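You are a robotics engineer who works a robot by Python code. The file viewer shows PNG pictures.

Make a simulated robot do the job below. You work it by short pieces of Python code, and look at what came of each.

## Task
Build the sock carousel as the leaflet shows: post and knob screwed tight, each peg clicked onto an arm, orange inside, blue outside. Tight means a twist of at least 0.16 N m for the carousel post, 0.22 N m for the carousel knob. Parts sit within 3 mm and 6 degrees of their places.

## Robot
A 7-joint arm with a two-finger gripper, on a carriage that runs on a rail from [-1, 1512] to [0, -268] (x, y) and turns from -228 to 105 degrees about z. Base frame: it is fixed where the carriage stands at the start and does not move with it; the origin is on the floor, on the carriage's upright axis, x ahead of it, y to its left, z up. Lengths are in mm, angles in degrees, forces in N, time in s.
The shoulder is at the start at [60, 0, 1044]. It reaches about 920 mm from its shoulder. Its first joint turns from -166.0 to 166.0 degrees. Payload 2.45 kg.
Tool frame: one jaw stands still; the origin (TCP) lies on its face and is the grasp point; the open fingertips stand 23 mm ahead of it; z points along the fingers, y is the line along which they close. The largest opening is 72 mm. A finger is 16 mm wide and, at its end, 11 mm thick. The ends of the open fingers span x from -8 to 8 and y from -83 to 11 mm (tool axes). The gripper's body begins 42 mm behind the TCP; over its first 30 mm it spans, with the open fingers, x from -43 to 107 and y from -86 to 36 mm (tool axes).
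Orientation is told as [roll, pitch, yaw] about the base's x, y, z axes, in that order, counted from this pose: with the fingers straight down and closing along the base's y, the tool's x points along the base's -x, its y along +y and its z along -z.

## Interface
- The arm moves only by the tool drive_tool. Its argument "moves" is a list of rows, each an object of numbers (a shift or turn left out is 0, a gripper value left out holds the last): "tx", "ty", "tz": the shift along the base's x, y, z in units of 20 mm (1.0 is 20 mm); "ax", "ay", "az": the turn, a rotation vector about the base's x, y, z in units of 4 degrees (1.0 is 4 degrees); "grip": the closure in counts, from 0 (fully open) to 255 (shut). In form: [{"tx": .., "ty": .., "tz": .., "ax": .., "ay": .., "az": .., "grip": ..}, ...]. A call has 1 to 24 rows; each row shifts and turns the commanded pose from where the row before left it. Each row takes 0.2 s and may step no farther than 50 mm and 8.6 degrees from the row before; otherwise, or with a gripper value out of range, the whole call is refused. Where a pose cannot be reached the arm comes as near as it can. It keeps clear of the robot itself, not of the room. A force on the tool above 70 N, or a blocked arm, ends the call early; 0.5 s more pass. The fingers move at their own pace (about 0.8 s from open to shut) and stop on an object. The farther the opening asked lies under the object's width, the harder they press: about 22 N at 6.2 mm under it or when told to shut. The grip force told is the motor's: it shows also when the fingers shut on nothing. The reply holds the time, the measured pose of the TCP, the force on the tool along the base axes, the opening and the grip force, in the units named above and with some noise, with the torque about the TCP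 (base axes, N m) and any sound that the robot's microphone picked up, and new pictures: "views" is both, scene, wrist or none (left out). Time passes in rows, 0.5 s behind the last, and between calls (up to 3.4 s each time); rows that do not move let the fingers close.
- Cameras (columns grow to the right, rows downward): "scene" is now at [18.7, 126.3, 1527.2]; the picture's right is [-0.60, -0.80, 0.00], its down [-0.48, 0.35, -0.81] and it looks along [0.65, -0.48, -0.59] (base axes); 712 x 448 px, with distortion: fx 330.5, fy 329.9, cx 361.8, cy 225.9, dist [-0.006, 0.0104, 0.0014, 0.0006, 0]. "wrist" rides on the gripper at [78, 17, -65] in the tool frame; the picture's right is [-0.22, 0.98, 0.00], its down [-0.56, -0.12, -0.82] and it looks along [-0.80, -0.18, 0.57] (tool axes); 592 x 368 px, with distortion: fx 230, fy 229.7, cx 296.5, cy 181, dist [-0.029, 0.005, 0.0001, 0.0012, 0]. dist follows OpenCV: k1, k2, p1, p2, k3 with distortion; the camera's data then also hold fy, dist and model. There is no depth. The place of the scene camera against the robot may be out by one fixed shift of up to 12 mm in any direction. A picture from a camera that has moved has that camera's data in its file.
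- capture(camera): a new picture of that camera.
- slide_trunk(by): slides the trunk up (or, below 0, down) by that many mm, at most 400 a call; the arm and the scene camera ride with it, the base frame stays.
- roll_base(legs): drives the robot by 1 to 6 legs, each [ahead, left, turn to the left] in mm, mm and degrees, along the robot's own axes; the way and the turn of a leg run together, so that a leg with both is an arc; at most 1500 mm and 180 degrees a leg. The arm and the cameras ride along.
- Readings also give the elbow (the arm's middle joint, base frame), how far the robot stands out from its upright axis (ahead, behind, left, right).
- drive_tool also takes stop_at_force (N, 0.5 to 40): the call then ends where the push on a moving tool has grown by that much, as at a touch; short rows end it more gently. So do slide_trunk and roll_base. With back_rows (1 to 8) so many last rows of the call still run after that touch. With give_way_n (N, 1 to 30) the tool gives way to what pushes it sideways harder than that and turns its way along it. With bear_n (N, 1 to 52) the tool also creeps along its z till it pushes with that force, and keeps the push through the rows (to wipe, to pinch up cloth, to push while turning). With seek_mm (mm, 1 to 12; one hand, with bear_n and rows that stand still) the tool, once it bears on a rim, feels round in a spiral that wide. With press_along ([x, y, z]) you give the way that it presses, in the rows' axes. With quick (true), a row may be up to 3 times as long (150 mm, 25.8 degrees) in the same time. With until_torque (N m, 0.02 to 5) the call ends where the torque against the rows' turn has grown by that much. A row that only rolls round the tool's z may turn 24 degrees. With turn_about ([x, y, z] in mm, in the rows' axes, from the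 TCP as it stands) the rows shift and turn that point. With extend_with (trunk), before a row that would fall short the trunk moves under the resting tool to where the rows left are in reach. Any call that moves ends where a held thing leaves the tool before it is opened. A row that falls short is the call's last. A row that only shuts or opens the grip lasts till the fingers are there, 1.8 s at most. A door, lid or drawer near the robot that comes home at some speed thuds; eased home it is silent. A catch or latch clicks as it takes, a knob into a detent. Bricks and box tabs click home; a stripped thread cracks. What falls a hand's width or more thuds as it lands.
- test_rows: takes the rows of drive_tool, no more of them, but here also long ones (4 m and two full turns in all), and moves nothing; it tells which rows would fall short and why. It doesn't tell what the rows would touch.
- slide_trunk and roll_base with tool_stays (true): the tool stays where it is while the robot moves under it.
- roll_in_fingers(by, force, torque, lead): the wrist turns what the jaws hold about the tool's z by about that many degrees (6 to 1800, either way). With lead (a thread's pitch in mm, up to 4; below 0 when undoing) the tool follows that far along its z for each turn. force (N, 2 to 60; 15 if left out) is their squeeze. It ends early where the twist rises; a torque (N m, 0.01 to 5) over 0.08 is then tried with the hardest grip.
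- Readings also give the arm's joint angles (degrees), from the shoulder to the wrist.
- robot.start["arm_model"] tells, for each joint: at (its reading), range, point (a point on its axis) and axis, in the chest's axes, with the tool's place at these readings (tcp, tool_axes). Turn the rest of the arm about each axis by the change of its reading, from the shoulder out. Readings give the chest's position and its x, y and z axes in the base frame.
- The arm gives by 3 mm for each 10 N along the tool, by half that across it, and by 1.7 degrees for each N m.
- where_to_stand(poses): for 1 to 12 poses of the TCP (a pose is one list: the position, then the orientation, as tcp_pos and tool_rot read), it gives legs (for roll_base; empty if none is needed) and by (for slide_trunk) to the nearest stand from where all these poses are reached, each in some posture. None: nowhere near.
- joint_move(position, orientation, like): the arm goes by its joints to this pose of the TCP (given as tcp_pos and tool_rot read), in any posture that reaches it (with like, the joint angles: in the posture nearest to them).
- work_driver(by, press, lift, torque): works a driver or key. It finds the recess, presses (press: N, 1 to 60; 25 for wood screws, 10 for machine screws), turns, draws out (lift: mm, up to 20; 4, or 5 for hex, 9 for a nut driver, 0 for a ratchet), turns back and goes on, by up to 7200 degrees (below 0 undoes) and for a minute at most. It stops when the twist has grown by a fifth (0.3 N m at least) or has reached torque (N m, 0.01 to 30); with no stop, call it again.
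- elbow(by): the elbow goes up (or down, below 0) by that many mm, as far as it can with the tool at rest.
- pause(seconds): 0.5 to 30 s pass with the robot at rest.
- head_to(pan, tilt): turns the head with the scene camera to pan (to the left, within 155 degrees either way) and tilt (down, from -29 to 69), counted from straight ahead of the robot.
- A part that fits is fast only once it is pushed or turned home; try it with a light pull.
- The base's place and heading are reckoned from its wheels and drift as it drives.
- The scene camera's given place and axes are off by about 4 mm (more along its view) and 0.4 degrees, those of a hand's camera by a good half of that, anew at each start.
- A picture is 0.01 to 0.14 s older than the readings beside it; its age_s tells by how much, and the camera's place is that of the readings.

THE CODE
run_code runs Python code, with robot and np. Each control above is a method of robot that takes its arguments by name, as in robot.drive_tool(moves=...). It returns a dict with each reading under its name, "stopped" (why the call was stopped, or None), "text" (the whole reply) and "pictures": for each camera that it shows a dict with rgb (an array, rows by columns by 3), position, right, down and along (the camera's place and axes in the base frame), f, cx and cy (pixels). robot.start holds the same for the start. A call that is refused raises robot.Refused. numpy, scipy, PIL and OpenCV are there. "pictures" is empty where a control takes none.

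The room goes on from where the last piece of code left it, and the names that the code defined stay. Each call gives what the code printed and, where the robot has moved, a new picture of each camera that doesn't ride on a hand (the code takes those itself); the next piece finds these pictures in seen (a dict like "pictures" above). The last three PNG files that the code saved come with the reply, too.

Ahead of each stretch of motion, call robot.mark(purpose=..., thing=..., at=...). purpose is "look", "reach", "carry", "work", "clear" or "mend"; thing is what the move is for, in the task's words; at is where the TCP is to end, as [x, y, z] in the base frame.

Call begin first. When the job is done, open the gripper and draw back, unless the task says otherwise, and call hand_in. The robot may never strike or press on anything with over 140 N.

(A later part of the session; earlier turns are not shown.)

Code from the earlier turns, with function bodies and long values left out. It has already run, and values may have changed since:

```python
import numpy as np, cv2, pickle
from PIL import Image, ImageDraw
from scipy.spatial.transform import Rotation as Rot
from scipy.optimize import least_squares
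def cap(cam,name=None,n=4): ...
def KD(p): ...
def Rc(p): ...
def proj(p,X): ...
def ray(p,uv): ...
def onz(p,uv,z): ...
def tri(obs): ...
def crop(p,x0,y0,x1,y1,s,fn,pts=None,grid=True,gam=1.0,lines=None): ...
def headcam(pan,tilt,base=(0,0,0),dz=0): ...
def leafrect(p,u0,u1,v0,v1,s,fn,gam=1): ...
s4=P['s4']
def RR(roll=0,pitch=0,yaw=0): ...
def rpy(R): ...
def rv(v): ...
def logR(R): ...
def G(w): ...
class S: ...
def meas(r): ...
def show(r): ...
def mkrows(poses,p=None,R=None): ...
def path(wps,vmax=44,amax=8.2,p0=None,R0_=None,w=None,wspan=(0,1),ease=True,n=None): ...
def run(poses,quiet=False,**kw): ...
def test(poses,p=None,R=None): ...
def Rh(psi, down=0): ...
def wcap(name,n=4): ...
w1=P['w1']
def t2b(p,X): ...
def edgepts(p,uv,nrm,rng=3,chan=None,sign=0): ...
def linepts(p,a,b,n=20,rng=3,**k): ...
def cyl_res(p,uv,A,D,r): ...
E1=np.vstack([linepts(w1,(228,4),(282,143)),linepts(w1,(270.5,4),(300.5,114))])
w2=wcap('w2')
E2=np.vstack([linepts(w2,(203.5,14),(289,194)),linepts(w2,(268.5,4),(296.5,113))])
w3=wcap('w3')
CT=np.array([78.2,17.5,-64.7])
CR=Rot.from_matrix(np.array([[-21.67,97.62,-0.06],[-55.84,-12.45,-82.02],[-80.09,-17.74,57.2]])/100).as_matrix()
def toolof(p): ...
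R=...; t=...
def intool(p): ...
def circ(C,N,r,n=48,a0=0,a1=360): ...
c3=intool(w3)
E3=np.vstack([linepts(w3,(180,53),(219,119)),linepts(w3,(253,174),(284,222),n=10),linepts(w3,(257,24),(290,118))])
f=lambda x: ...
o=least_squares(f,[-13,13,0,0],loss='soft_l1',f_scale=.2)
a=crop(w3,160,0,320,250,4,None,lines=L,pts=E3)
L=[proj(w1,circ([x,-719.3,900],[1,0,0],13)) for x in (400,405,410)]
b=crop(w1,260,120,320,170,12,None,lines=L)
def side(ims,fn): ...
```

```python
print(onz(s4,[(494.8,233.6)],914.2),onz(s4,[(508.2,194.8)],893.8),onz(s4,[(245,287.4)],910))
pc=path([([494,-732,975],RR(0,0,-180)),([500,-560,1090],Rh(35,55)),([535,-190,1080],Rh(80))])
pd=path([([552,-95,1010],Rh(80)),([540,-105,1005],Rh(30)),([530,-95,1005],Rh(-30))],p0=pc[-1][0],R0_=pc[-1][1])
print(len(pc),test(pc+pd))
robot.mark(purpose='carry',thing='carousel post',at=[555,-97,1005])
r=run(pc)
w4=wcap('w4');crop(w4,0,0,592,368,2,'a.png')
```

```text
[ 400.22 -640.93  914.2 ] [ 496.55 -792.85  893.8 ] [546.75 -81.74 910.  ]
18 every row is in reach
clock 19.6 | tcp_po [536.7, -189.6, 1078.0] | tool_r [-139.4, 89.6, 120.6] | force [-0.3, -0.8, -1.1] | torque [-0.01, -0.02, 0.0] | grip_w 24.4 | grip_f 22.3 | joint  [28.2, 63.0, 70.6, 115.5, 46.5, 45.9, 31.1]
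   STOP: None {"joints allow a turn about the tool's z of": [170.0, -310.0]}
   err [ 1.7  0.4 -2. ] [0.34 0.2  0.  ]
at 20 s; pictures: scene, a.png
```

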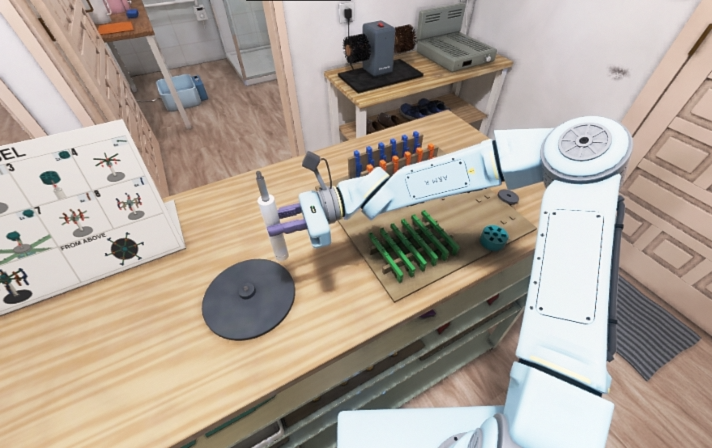

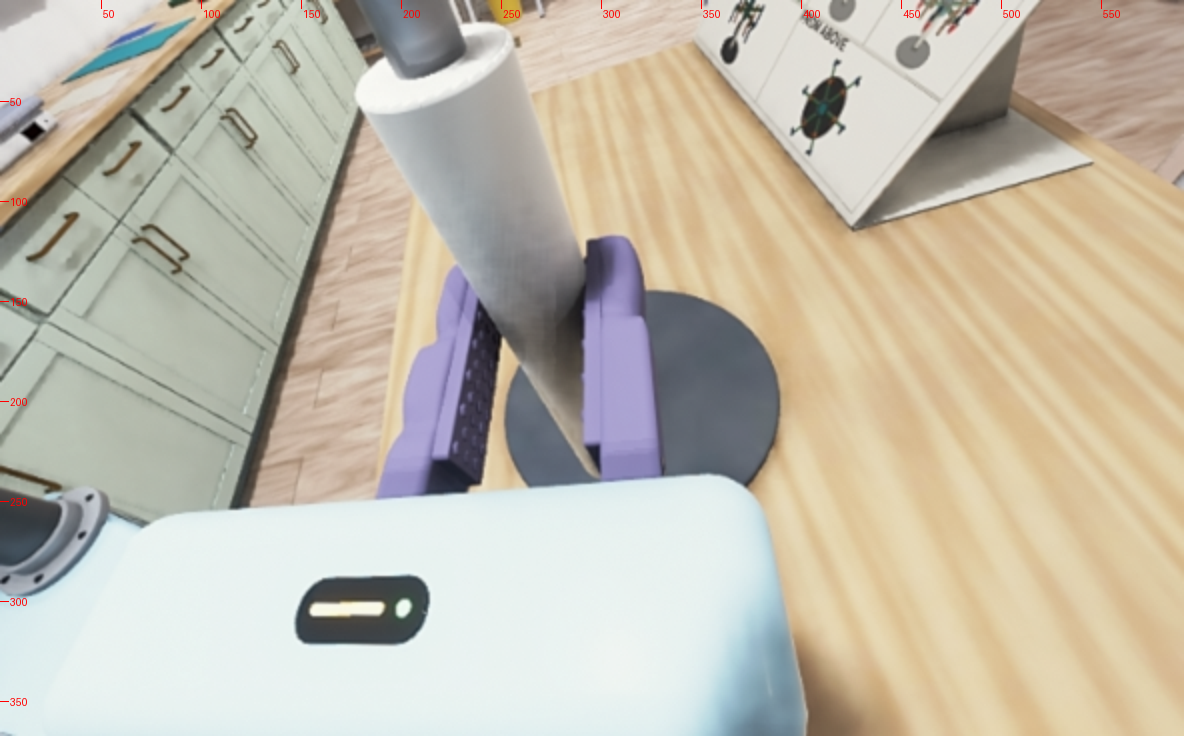

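```python
print(S.last['elbow'])
def fitcirc(views,C,r,free='xyr',rng=3,iters=3,N=(0,0,1),verbose=True,**k):
    """views: list of (pic,[(a0,a1),...]); level circle"""
    x=dict(x=C[0],y=C[1],z=C[2],r=r)
    for it in range(iters):
        data=[]
        for p,arcs in views:
            aa=np.radians(np.concatenate([np.arange(a0,a1,4.) for a0,a1 in arcs]))
            pt=lambda x,aa:np.c_[x['x']+x['r']*np.cos(aa),x['y']+x['r']*np.sin(aa),np.full(len(aa),x['z'])]
            uv=proj(p,pt(x,aa));d=proj(p,pt(x,aa+.01))-uv;nr=np.c_[d[:,1],-d[:,0]];nr/=np.linalg.norm(nr,axis=1)[:,None]
            e,s=edgepts(p,uv,nr,rng if it==0 else min(rng,2),**k);ok=s>0.25*np.median(s)
            data.append((p,aa[ok],e[ok],nr[ok]))
        def f(v):
            y=dict(x);y.update(zip(free,v));return np.concatenate([((proj(p,pt(y,aa))-e)*nr).sum(1) for p,aa,e,nr in data])
        o=least_squares(f,[x[c] for c in free],loss='soft_l1',f_scale=.3);x.update(zip(free,o.x))
    if verbose: print({k:round(float(v),2) for k,v in x.items()},'rms',np.std(o.fun).round(2),len(o.fun))
    return x,[d[2] for d in data]
s5=cap('scene','s5',8)
for z in (890,893,896):
    x,e=fitcirc([(s4,[(-100,110)])],[546,-82,z],100,rng=5)
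    print(onz(w4,[(252.5,207),(390,200),(332,145),(262,237),(378,239)],z))
x,e4=fitcirc([(w4,[(-12,72),(130,180)])],[549,-75,893],100,rng=8)
a=crop(w4,230,120,410,260,5,None,pts=e4[0])
t,R=toolof(w4)
b=crop(s5,230,150,340,310,6,None,lines=[proj(s5,circ(t+R@np.array([x,-13.2,13.4]),[0,0,1],13)) for x in (-94,53)])
side([a,b],'a.png')
```

```text
[290.5, -574.2, 1216.4]
{'x': 539.32, 'y': -82.24, 'z': 890.0, 'r': 95.83} rms 0.1 53
[[ 447.28  -83.09  890.  ]
 [ 625.14 -126.7   890.  ]
 [ 582.24  -10.34  890.  ]
 [ 457.35 -131.5   890.  ]
 [ 593.31 -170.23  890.  ]]
{'x': 537.23, 'y': -82.4, 'z': 893.0, 'r': 95.36} rms 0.1 53
[[ 448.35  -85.07  893.  ]
 [ 624.2  -128.19  893.  ]
 [ 581.79  -13.14  893.  ]
 [ 458.31 -132.94  893.  ]
 [ 592.73 -171.23  893.  ]]
{'x': 535.13, 'y': -82.56, 'z': 896.0, 'r': 94.9} rms 0.1 53
[[ 449.41  -87.06  896.  ]
 [ 623.26 -129.68  896.  ]
 [ 581.33  -15.95  896.  ]
 [ 459.26 -134.38  896.  ]
 [ 592.15 -172.23  896.  ]]
{'x': 543.18, 'y': -66.58, 'z': 893.0, 'r': 101.85} rms 0.86 33
at 20 s; pictures: a.png
```

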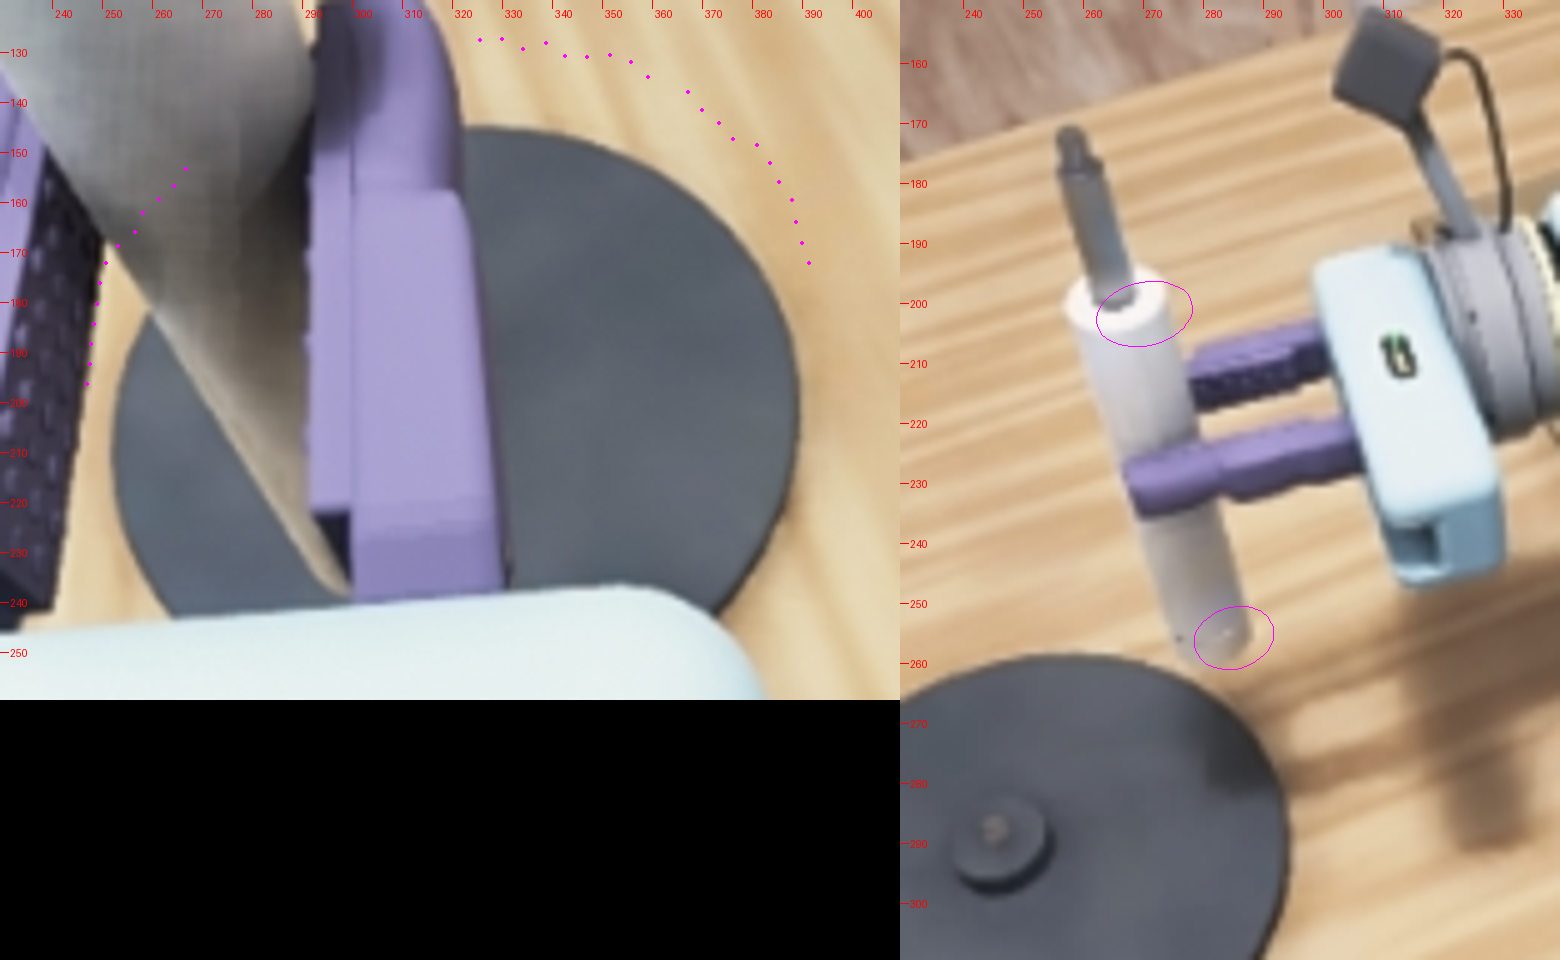

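```python
for z in (884,887,890,893,896):
    x,e4=fitcirc([(w4,[(-35,62),(160,200)])],[538,-100,z],91,rng=8)
a=crop(w4,230,120,410,260,5,None,pts=e4[0])
crop(s5,240,160,300,270,10,'b.png')
a.save('a.png')
```

```text
{'x': 538.44, 'y': -88.67, 'z': 884.0, 'r': 95.03} rms 0.13 35
{'x': 538.47, 'y': -90.55, 'z': 887.0, 'r': 93.98} rms 0.13 35
{'x': 538.51, 'y': -92.43, 'z': 890.0, 'r': 92.93} rms 0.13 35
{'x': 538.55, 'y': -94.31, 'z': 893.0, 'r': 91.88} rms 0.13 35
{'x': 533.07, 'y': -96.94, 'z': 896.0, 'r': 95.85} rms 0.41 32
at 20 s; pictures: b.png, a.png
```

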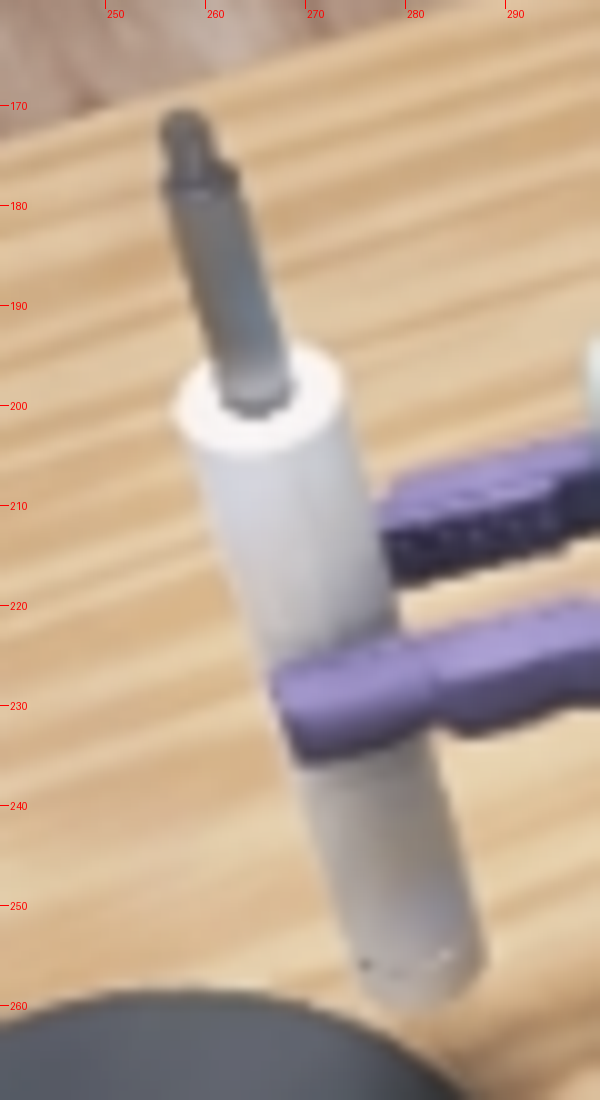

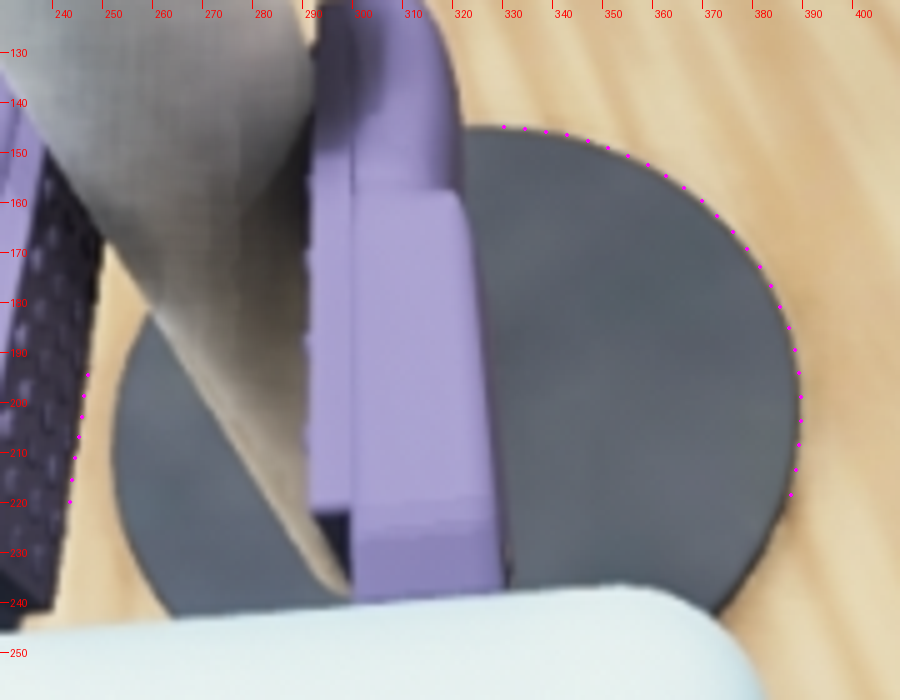

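```python
Ed=np.vstack([e4[0][e4[0][:,0]>300],linepts(w4,(258,184),(252.5,200),n=6,rng=3),linepts(w4,(252,205),(253.5,222),n=6,rng=3),linepts(w4,(254.5,226),(263,241),n=6,rng=3)])
def circfit(X):
    A=np.c_[2*X[:,:2],np.ones(len(X))];s=np.linalg.lstsq(A,(X[:,:2]**2).sum(1),rcond=None)[0];r=np.sqrt(s[2]+s[0]**2+s[1]**2)
    return np.array([s[0],s[1],r,np.std(np.linalg.norm(X[:,:2]-s[:2],axis=1))])
for z in (884,887,890,893): print(z,circfit(onz(w4,Ed,z)))
xs,es=fitcirc([(s4,[(-100,110)])],[539,-82,890],95.8,rng=3)
t,R=toolof(w4)
def shifted(p,d,a=(0,0,0)):
    q=dict(p);q['position']=np.array(p['position'])+d;M=Rc(p)@rv(a).T;q['right'],q['down'],q['along']=M;return q
def f(v):
    q=shifted(s4,v[:3],v[3:6]);cx,cy,cz,r=v[6:10]
    res=[(proj(q,[403.1,-638.4,914.2])[0]-(494.8,233.6)),(proj(q,[498.3,-786.7,893.8])[0]-(508.2,194.8)),
         (proj(q,t+R@[v[10],-13.3,13.4])[0]-(265.4,199)),(proj(q,t+R@[-94,-13.3,13.4])[0]-(281.5,255.6)),
         proj(q,[400,-719.3,900])[0]-(518.8,224.6),
         (np.linalg.norm(onz(q,es[0],cz)[:,:2]-[cx,cy],axis=1)-r)*.2,(np.linalg.norm(onz(w4,Ed,cz)[:,:2]-[cx,cy],axis=1)-r)*.3,
         v[:3]/8*.5,v[3:6]/.4*.5,[(v[10]-54)*.3]]
    return np.concatenate(res)
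o=least_squares(f,[0,0,0,0,0,0,539,-88,890,93,54]);print(o.x,o.fun[:10])
```

```text
884 [538.45 -88.63  95.04   0.2 ]
887 [538.49 -90.51  93.99   0.2 ]
890 [538.53 -92.39  92.94   0.2 ]
893 [538.57 -94.27  91.89   0.19]
{'x': 539.32, 'y': -82.24, 'z': 890.0, 'r': 95.83} rms 0.1 53
[  6.38  -8.35 -13.79  -0.05  -0.01   0.19 538.49 -90.28 886.64  94.14  54.38] [ 0.03 -0.58 -0.19 -0.41 -0.    0.07  0.12 -0.13 -0.05  0.93]
at 20 s; pictures: none, as the robot has not moved
```

```python
SD=o.x[:6].copy()
def camat(t,R):
    q=dict(w4);q['position']=np.array(t)+R@CT;q['right'],q['down'],q['along']=CR@R.T;return q
for t in [(525,-150,1030),(520,-160,1030),(515,-160,1030),(560,-160,1030),(565,-170,1030),(560,-150,1020)]:
    print(t,proj(camat(t,Rh(80)),[[538.5,-90,908],[538.5-17,-90,900],[538.5+17,-90,900]]).ravel())
print(onz(shifted(s4,SD[:3],SD[3:]),[(245,287.4),(245.8,289.1)],905),onz(shifted(s4,SD[:3],SD[3:]),[(245,287.4),(245.8,289.1)],900))
```

```text
(525, -150, 1030) [324.9  190.91 310.16 199.08 341.59 190.66]
(520, -160, 1030) [327.21 181.91 312.73 190.18 343.47 181.86]
(515, -160, 1030) [331.86 180.65 317.22 188.97 348.03 180.62]
(560, -160, 1030) [290.54 191.89 277.37 199.75 307.37 191.63]
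(565, -170, 1030) [284.7  185.61 272.03 193.46 301.23 185.48]
(560, -150, 1020) [289.71 194.83 275.79 203.05 307.56 194.49]
[[546.68 -89.61 905.  ]
 [541.9  -89.93 905.  ]] [[550.35 -89.32 900.  ]
 [545.53 -89.64 900.  ]]
at 20 s; pictures: none, as the robot has not moved
```

```python
print(proj(camat((520,-150,1035),Rh(88)),[[538.5,-90,916],[538.5-17,-90,909],[538.5+17,-90,909]]))
r=run(path([([520,-150,1035],Rh(88))],vmax=25))
w5=wcap('w5');crop(w5,200,80,460,260,5,'a.png',gam=.8)
s6=cap('scene','s6',8)
```

```text
[[338.1  188.45]
 [322.11 194.47]
 [355.42 189.64]]
clock 20.7 | tcp_po [519.6, -148.5, 1034.9] | tool_r [-44.4, 89.8, -136.5] | force [0.3, 0.1, -1.9] | torque [-0.02, -0.02, 0.01] | grip_w 24.4 | grip_f 21.8 | joint  [21.6, 67.3, 66.8, 115.0, 41.1, 47.5, 29.2]
   STOP: None {"joints allow a turn about the tool's z of": [220.0, -300.0]}
   err [-0.4  1.5 -0.1] [-0.14  0.14 -0.1 ]
at 21 s; pictures: scene, a.png
```

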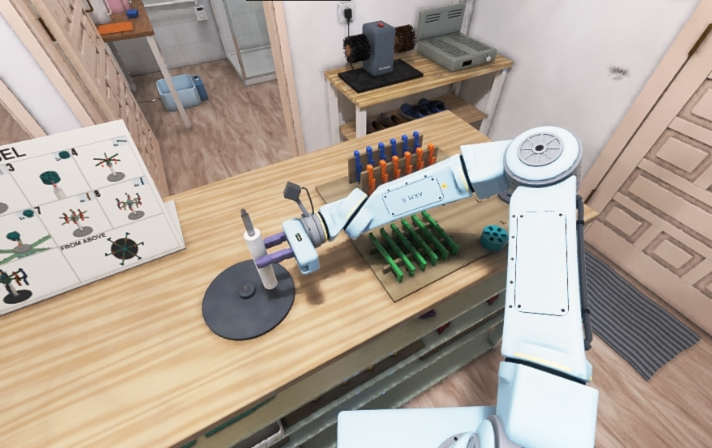

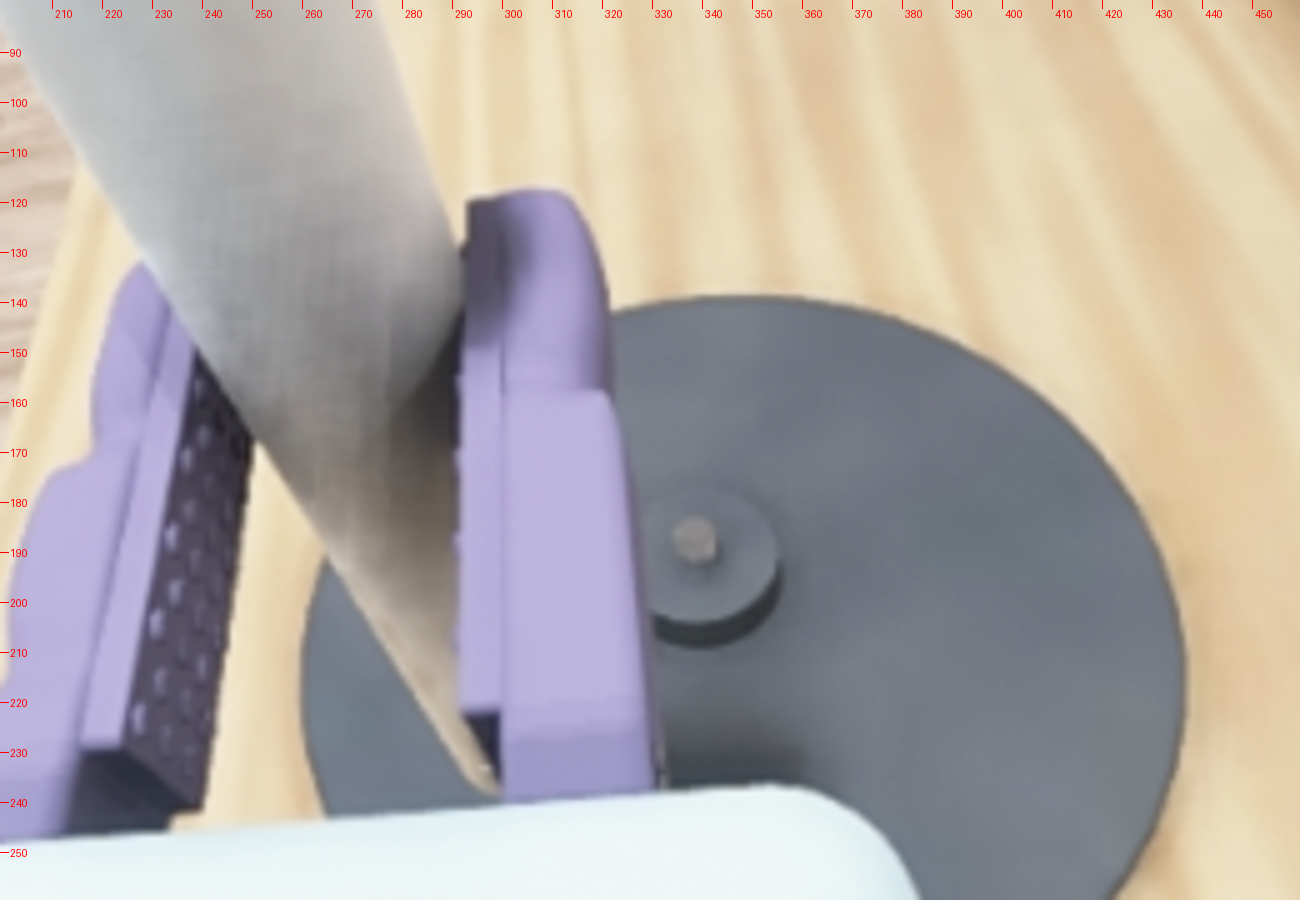

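```python
for z in (884,887,890):
    x,e5=fitcirc([(w5,[(-15,85),(170,195)])],[538.5,-90,z],94,rng=3)
    print('   w4',circfit(onz(w4,Ed,z)))
for z in (908,912,916,920): print(z,onz(w5,[(338.2,187.2)],z),onz(shifted(s4,SD[:3],SD[3:]),[(245,287.4)],z))
Xs,e=tri([(w5,(338.2,187.2)),(shifted(s4,SD[:3],SD[3:]),(245,287.4))]);print(Xs,e)
for z in (900,904,908):print(z,circfit(onz(w5,[(355,191),(352.5,198),(346.5,202.3),(339,204),(331,202.3),(352.5,183.5),(345,178)],z)))
for z in (890,894,898):print(z,circfit(onz(w5,[(356.2,195),(353,203),(347,207.3),(339,209),(331,207)],z)))
t,R=toolof(w5);print(t,t-S.p,logR(R@S.R.T))
crop(w5,315,165,365,215,18,'a.png')
```

```text
{'x': 538.08, 'y': -88.63, 'z': 884.0, 'r': 94.73} rms 0.08 32
   w4 [538.45 -88.63  95.04   0.2 ]
{'x': 538.04, 'y': -90.3, 'z': 887.0, 'r': 93.48} rms 0.08 32
   w4 [538.49 -90.51  93.99   0.2 ]
{'x': 537.99, 'y': -91.98, 'z': 890.0, 'r': 92.23} rms 0.08 32
   w4 [538.53 -92.39  92.94   0.2 ]
908 [537.79 -85.72 908.  ] [544.47 -89.79 908.  ]
912 [537.73 -88.28 912.  ] [541.54 -90.02 912.  ]
916 [537.68 -90.83 916.  ] [538.6  -90.25 916.  ]
920 [537.62 -93.39 920.  ] [535.66 -90.49 920.  ]
[537.93 -90.61 916.35] [array([ 0.2 , -0.42]), array([0.22, 0.09])]
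900 [538.19 -84.54  16.61   0.17]
904 [538.13 -87.03  16.3    0.17]
908 [538.07 -89.51  15.98   0.16]
890 [538.14 -83.83  17.83   0.04]
894 [538.08 -86.22  17.51   0.04]
898 [538.03 -88.6   17.18   0.04]
[ 519.37 -150.69 1033.12] [-0.63 -0.69 -1.88] [-0.12  0.23 -0.02]
at 21 s; pictures: a.png
```

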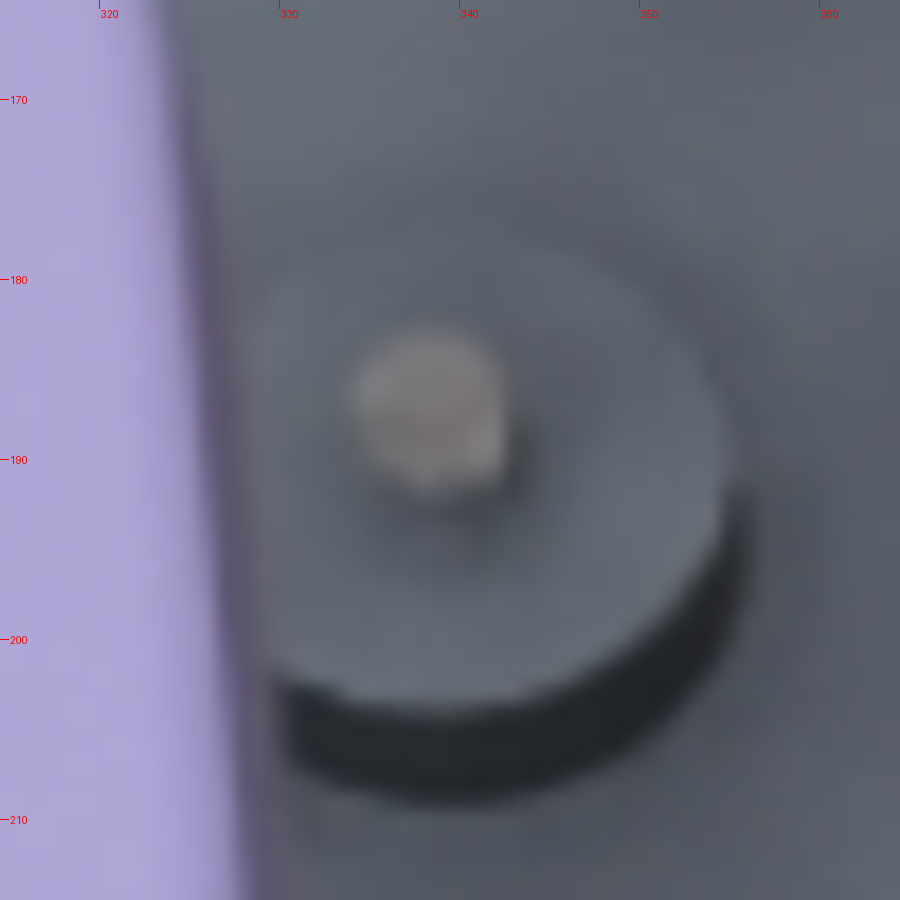

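```python
PB=np.array([-94,-13.3,13.4]);Rp=rv([0.1,-0.2,0])@Rh(88)
tg=np.array([538,-89.7,921])-Rp@PB+[0.4,0.3,1.0]
r=run(path([(tg+[-3,-8,5],Rp),(tg,Rp)],vmax=20))
w6=wcap('w6');s7=cap('scene','s7',8)
t,R=toolof(w6);print(t+R@PB,meas(r)[0]+R@PB)
q=shifted(s7,SD[:3],SD[3:])
crop(s7,215,215,285,310,11,'a.png',gam=.7,lines=[proj(q,circ([538,-89.7,z],[0,0,1],13)) for z in (921,921+148)]+[proj(q,circ([538,-89.7,908.5],[0,0,1],16))])
```

```text
clock 22.2 | tcp_po [550.4, -102.6, 1016.7] | tool_r [163.7, 89.8, 71.6] | force [0.5, 0.3, -1.5] | torque [-0.02, -0.02, 0.0] | grip_w 24.4 | grip_f 21.7 | joint  [13.7, 71.5, 66.3, 108.6, 42.6, 44.2, 29.3]
   STOP: None {"joints allow a turn about the tool's z of": [170.0, -290.0]}
   err [-0.5   0.82  0.68] [ 0.09  0.14 -0.1 ]
[538.51 -90.17 922.64] [537.63 -88.2  922.77]
at 22 s; pictures: scene, a.png
```

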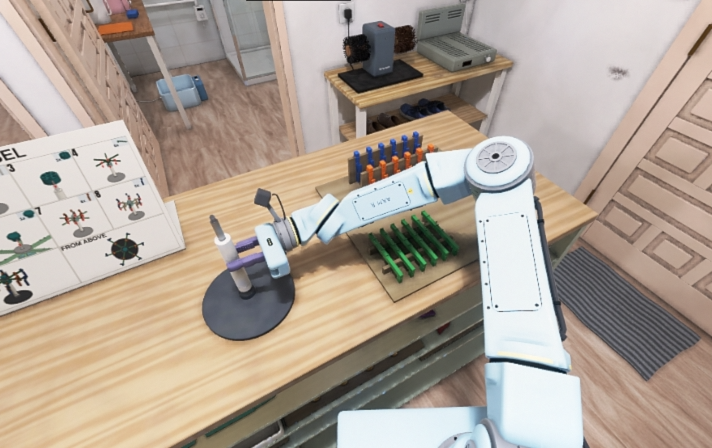

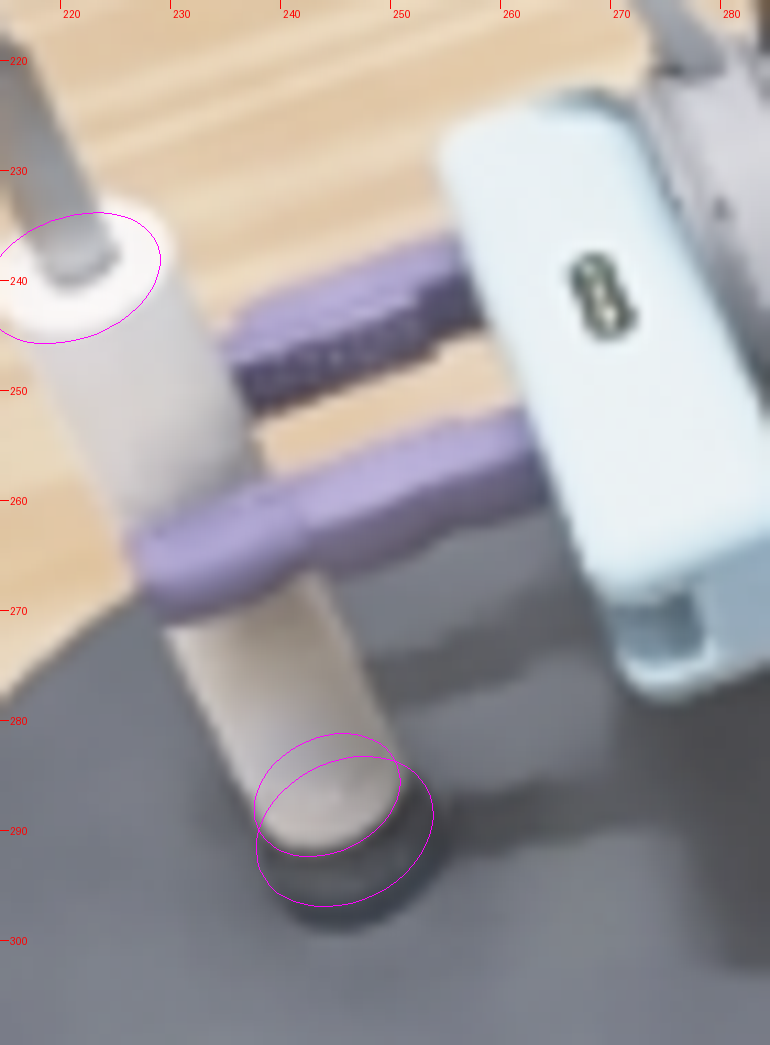

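```python
robot.mark(purpose='work',thing='carousel post',at=[551,-103,1005])
def line(d,n,w=None): return [(S.p+np.array(d,float)*(i+1)/n,S.R,w) for i in range(n)]
r=run(line([0,0,-16],10),stop_at_force=4)
print(meas(r)[0]+meas(r)[1]@PB)
```

```text
clock 24.0 | tcp_po [551.9, -102.6, 1009.3] | tool_r [160.3, 89.7, 68.2] | force [2.1, 2.7, -3.3] | torque [0.03, -0.03, -0.08] | grip_w 24.4 | grip_f 22.1 | joint  [13.5, 72.4, 65.9, 108.5, 42.6, 43.9, 28.5]
   STOP: stopped in row 7: the force on the tool changed by as much as was asked; the commanded pose now lies on the row's line, as far along as the tool got {"joints allow a turn about the tool's z of": [180.0, -290.0], 'stopped in row 7': "the force on the tool changed by as much as was asked; the commanded pose now lies on the row's line, as far along as the tool got"}
   err [0. 0. 0.] [0. 0. 0.]
[539.28 -88.26 915.34]
at 24 s; pictures: scene
```

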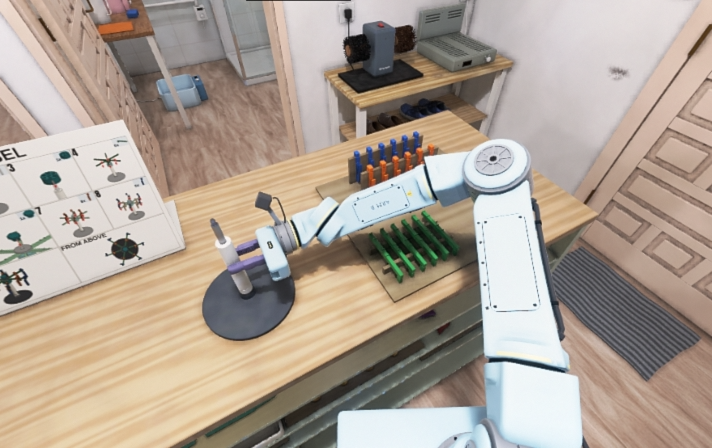

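```python
r=robot.pause(seconds=0.6);show(r);S.last=r
w7=wcap('w7');s8=cap('scene','s8',8)
t,R=toolof(w7);print(t+R@PB,meas(r)[0]+R@PB,logR(R@Rh(88).T))
a=crop(s8,210,205,285,310,9,None,gam=.7);b=crop(w7,160,0,420,260,3,None);side([a,b],'a.png')
```

```text
clock 24.6 | tcp_po [551.2, -103.0, 1008.3] | tool_r [151.8, 89.5, 59.9] | force [0.7, 2.1, -0.3] | torque [0.1, -0.08, -0.05] | grip_w 24.4 | grip_f 21.7 | joint  [13.6, 72.5, 65.9, 108.6, 42.5, 44.1, 28.4]
   STOP: None {'mean force': [1.0, 1.42, -1.43]}
[539.73 -88.37 916.11] [538.75 -88.16 914.4 ] [ 0.59 -0.21 -0.1 ]
at 25 s; pictures: scene, a.png
```

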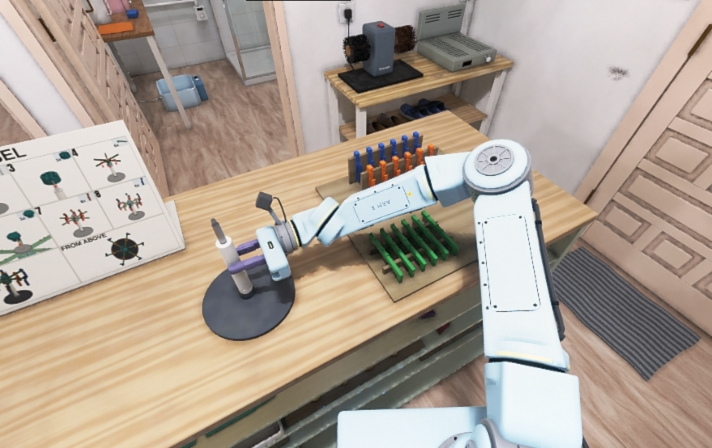

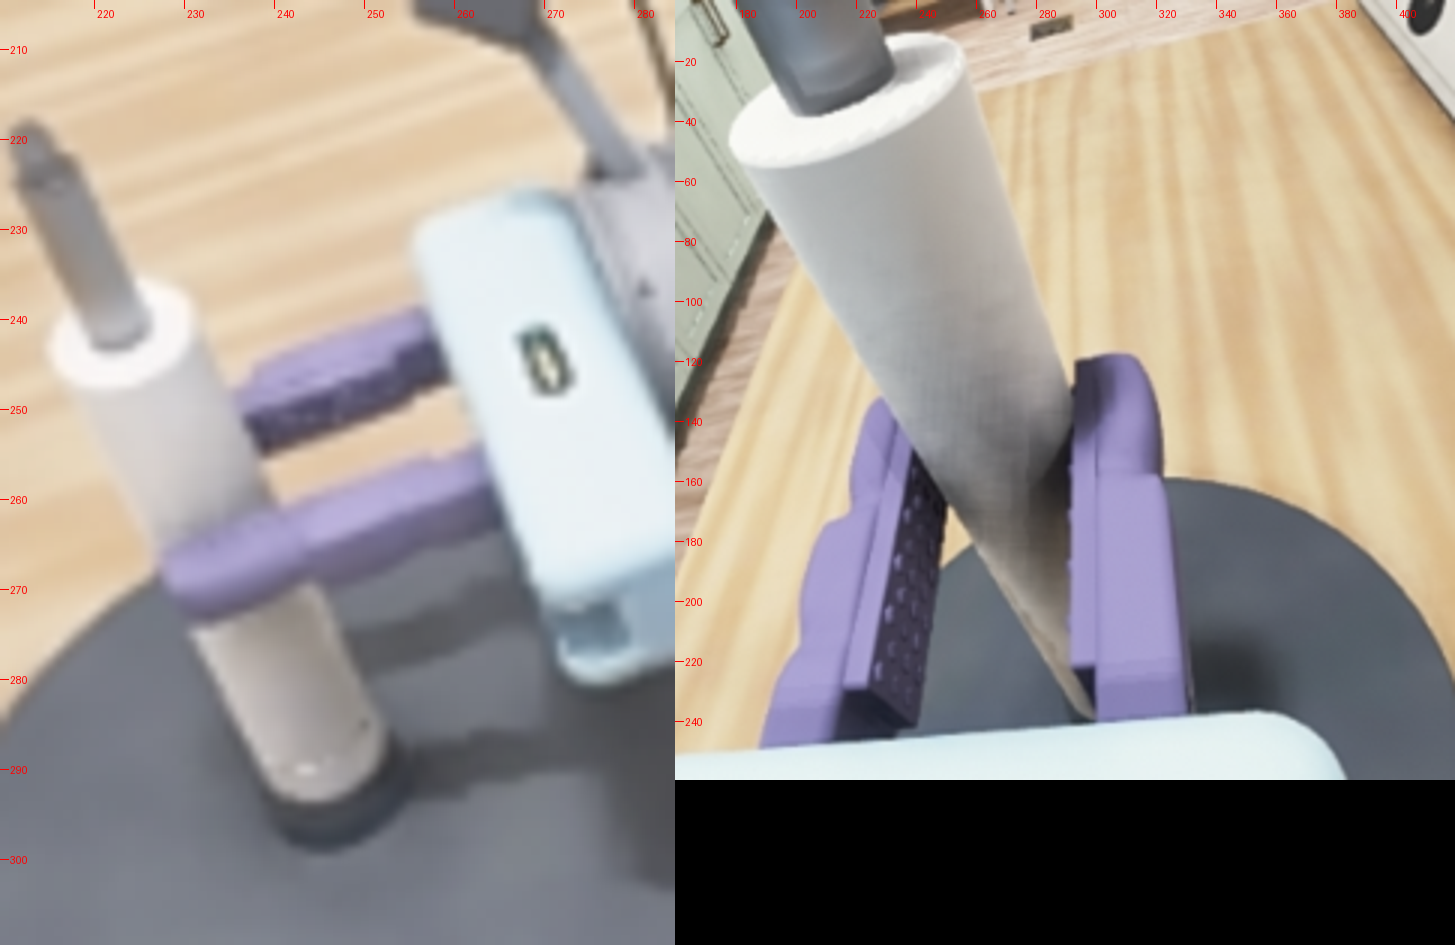

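```python
S.p=np.array([tg[0],tg[1],1009.0]);S.R=Rp
def run(poses,quiet=False,keepxy=True,**kw):
    for i in range(0,len(poses),24):
        ch=poses[i:i+24];p0,Rb=S.p.copy(),S.R.copy()
        r=robot.drive_tool(moves=mkrows(ch),**kw);S.last=r;S.log.append(r)
        for q in ch:
            if len(q)>2 and q[2] is not None: S.w=q[2]
        m=meas(r)
        if r['stopped'] and "on the row's line" in r['stopped'] and 'back_rows' not in kw:
            import re
            k=int(re.search(r'row (\d+)',r['stopped']).group(1))-1
            pts=[p0]+[np.array(q[0]) for q in ch];Rs=[Rb]+[q[1] for q in ch]
            d=pts[k+1]-pts[k];u=(m[0]-pts[k])@d/max(d@d,1e-9)
            S.p=pts[k]+u*d;S.R=Rs[k+1] if np.allclose(Rs[k],Rs[k+1]) else m[1];break
        elif r['stopped'] or 'give_way_n' in kw or 'seek_mm' in kw:
            S.p,S.R=m
            if r['stopped']: break
        elif 'bear_n' in kw:
            S.R=ch[-1][1];d=np.array(kw.get('press_along',S.R[:,2]),float);S.p=np.array(ch[-1][0]);S.p=S.p+d*((m[0]-S.p)@d)
        else: S.p,S.R=np.array(ch[-1][0]),ch[-1][1]
    if not quiet:
        show(r);print('   err',m[0]-S.p,logR(m[1]@S.R.T))
    return r
def show(r):
    ks=['clock','tcp_pos','tool_rot','force','torque','grip_width','grip_force','joint angles']
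    print(' | '.join(f"{k[:6]} {r[k]}" for k in ks if k in r))
    std=set(ks+['elbow','trunk travel left (down, up)','robot x, y, heading','stands out','chest position','chest axes','head pan, tilt','pictures'])
    for l in r['text'].split('\n'):
        if l.split(':')[0] not in std: print('   >',l)
r=run(line([0.5,0.7,0],1)+[(S.p+[0.5,0.7,0],S.R)]*5,bear_n=6,press_along=[0,0,-1])
print(meas(r)[0]+meas(r)[1]@PB)
```

```text
clock 25.9 | tcp_po [551.4, -102.9, 1007.9] | tool_r [170.7, 89.6, 78.8] | force [1.3, -0.3, 5.6] | torque [0.02, -0.03, -0.01] | grip_w 24.4 | grip_f 22.5 | joint  [13.5, 72.5, 65.8, 108.4, 42.4, 44.2, 28.5]
   > mean force: [0.88, 0.62, 5.33]
   > joints allow a turn about the tool's z of: [180.0, -290.0]
   err [ 0.   -0.18  0.  ] [0.29 0.12 0.1 ]
[538.68 -88.42 913.98]
at 26 s; pictures: scene
```

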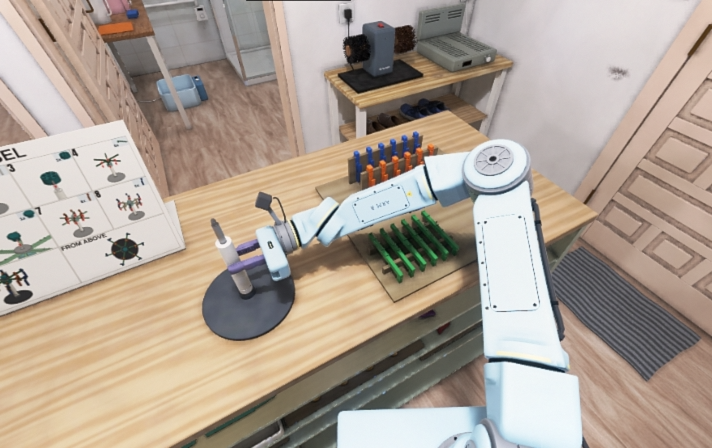

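```python
def about(C,ang,n,dz=0):
    out=[]
    for i in range(1,n+1):
        M=rv([0,0,ang*i/n]);out.append((np.array(C)+M@(S.p-C)+[0,0,dz*i/n],M@S.R))
    return out
C=S.p+S.R@np.array([0,-13.0,13.4]);print(C)
pt=about(C,-100,14)
print(test(pt))
r=run(pt,bear_n=5,press_along=[0,0,-1])
print(meas(r)[0]+meas(r)[1]@PB,r['elbow'])
w8=wcap('w8');s9=cap('scene','s9',8)
a=crop(s9,190,205,305,330,7,None,gam=.7);b=crop(w8,160,0,420,260,3,None);side([a,b],'a.png')
```

```text
[ 538.87  -88.87 1007.88]
every row is in reach
clock 28.2 | tcp_po [537.0, -102.0, 1049.2] | tool_r [94.0, 83.3, -18.6] | force [-0.5, 0.6, -1.5] | torque [0.01, -0.03, 0.01] | grip_w 24.4 | grip_f 22.0 | joint  [20.1, 105.8, 103.1, 124.6, 68.9, -23.5, 19.0]
   > joints allow a turn about the tool's z of: [160.0, -360.0]
   > the forearm leant on something, up to 87 N
   > hardest press of base, trunk or arm so far: 60 N
   > stops so far: 1
   > stopped in row 6: the arm was blocked (forearm on something outside); the commanded pose is now the measured one
   err [0. 0. 0.] [0. 0. 0.]
[540.34 -88.04 954.4 ] [347.0, -553.7, 943.9]
at 28 s; hardest press of base, trunk or arm so far: 60 N; pictures: scene, a.png
```

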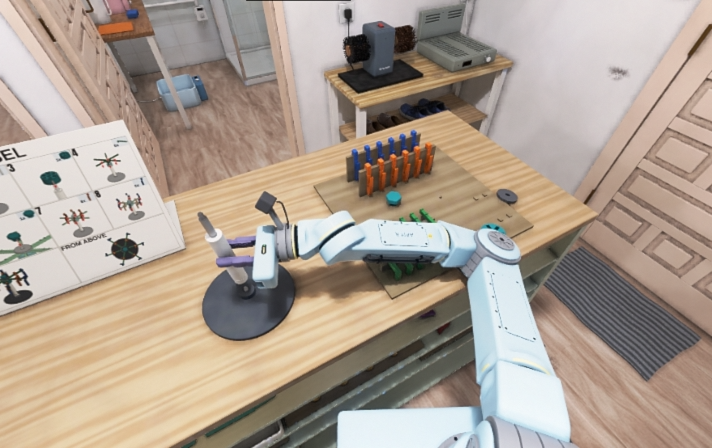

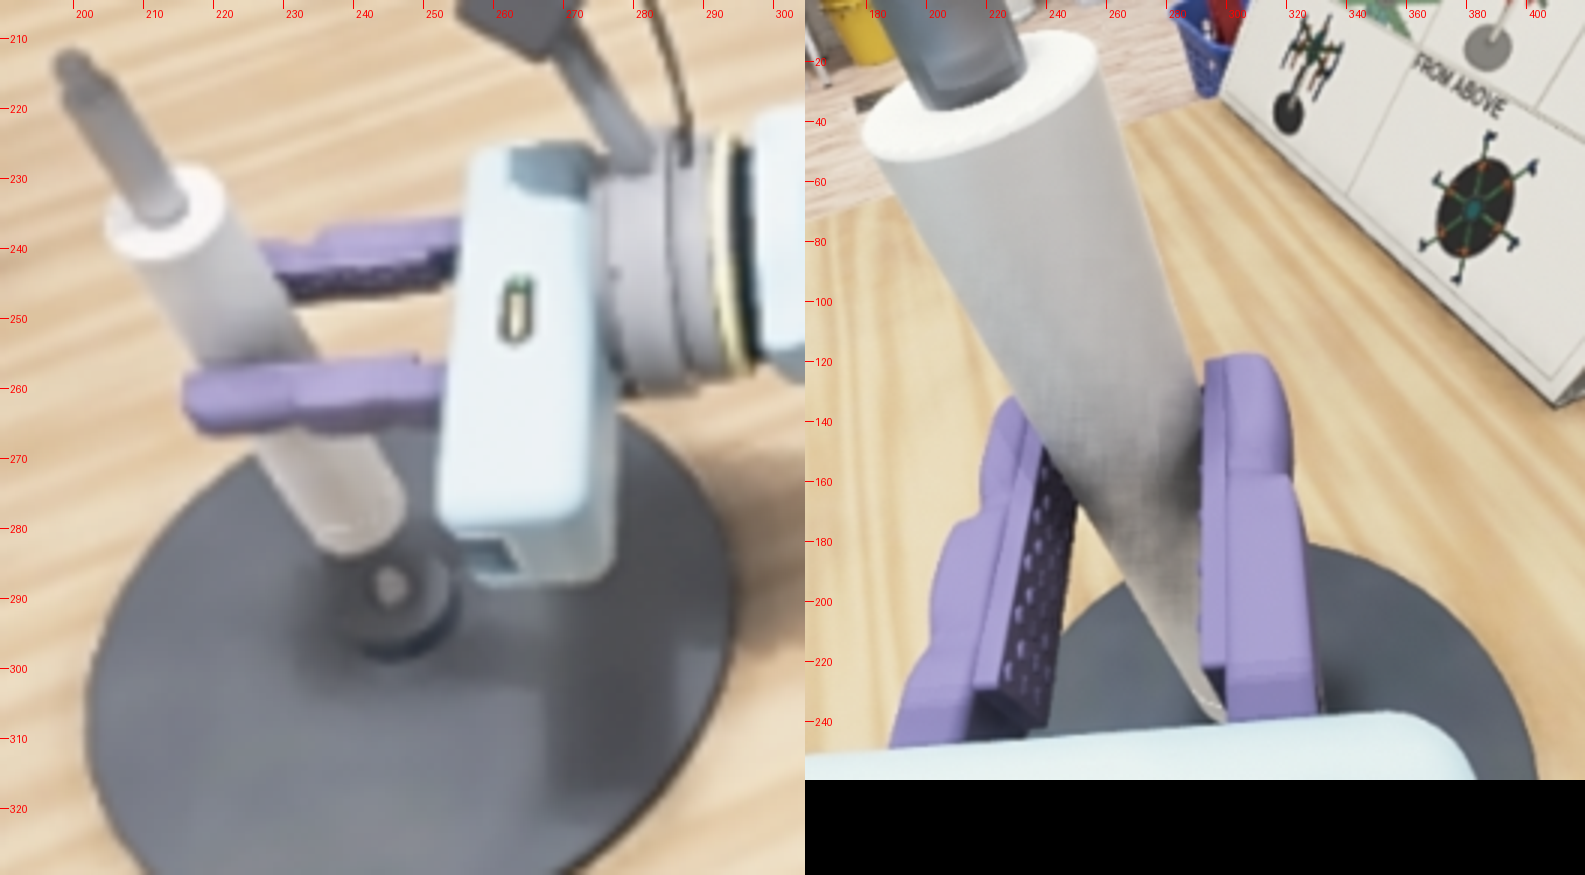

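```python
a=crop(s4,305,115,550,310,3,None);b=crop(s9,305,115,550,310,3,None);side([a,b],'a.png')
d=np.abs(s4['rgb'].astype(int)-s9['rgb']).sum(2).clip(0,255).astype(np.uint8)
crop(np.dstack([d]*3),190,115,550,350,4,'b.png')
AM=robot.start['arm_model']
def fk(q,chest=None):
    r=chest or S.last
    Cx=np.array(r['chest axes']).T if False else np.array(r['chest axes'])
    Cp=np.array(r['chest position'])
    M=np.eye(3);t=np.zeros(3);pts=[];axs=[]
    for i in range(7):
        a=np.array(AM['axis'][i]);a=a/np.linalg.norm(a);p=np.array(AM['point'][i])
        pts.append(M@p+t);axs.append(M@a)
        Q=rv(a*(q[i]-AM['at'][i]));t=t+M@(p-Q@p);M=M@Q
    tcp=M@np.array(AM['tcp'])+t;R=M@np.array(AM['tool_axes']).T
    B=Cx.T
    return B@tcp+Cp,B@R,np.array(pts)@B.T+Cp,np.array(axs)@B.T
for r in S.log:
    t,R,pts,axs=fk(r['joint angles'],r);print(t-r['tcp_pos'],logR(R@meas(r)[1].T),pts[3],r['elbow'],r['chest position'])
```

```text
[-0.49 -0.8   0.78] [-0.17  0.09 -0.03] [ 276.89 -521.73 1295.72] [276.9, -521.4, 1295.1] [-0.4, -264.8, 1044.0]
[-0.96 -0.82  0.51] [-0.04  0.02  0.04] [ 288.87 -529.19 1277.39] [288.9, -527.6, 1276.3] [-0.3, -264.9, 1044.0]
[ 0.48 -0.17 -0.68] [0.02 0.02 0.09] [ 295.02 -538.04 1262.43] [295.7, -536.0, 1261.0] [-0.1, -265.2, 1044.5]
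[-1.27 -0.59  0.63] [-0.07 -0.06  0.05] [ 290.93 -573.37 1216.88] [290.5, -574.2, 1216.4] [-1.0, -264.3, 1043.9]
[-0.28 -0.98 -0.89] [-0.05  0.02  0.01] [ 329.68 -554.31 1186.68] [329.3, -554.9, 1187.4] [-0.9, -264.3, 1043.9]
[ 1.   -0.56  0.92] [ 0.04 -0.05  0.12] [ 371.17 -520.85 1159.86] [369.3, -520.5, 1160.5] [-0.0, -265.1, 1045.6]
[0.18 0.26 0.27] [-0.04 -0.04 -0.02] [ 373.61 -520.67 1153.33] [374.0, -520.2, 1150.3] [0.3, -264.8, 1045.5]
[ 0.28 -0.25  1.54] [ 0.01 -0.03 -0.12] [ 373.19 -521.17 1152.83] [373.5, -520.6, 1150.9] [-0.2, -265.1, 1045.6]
[-0.84 -0.47  0.09] [-0.01  0.06 -0.07] [ 347.43 -555.56  943.48] [347.0, -553.7, 943.9] [-0.1, -265.0, 1045.5]
at 28 s; hardest press of base, trunk or arm so far: 60 N; pictures: a.png, b.png
```

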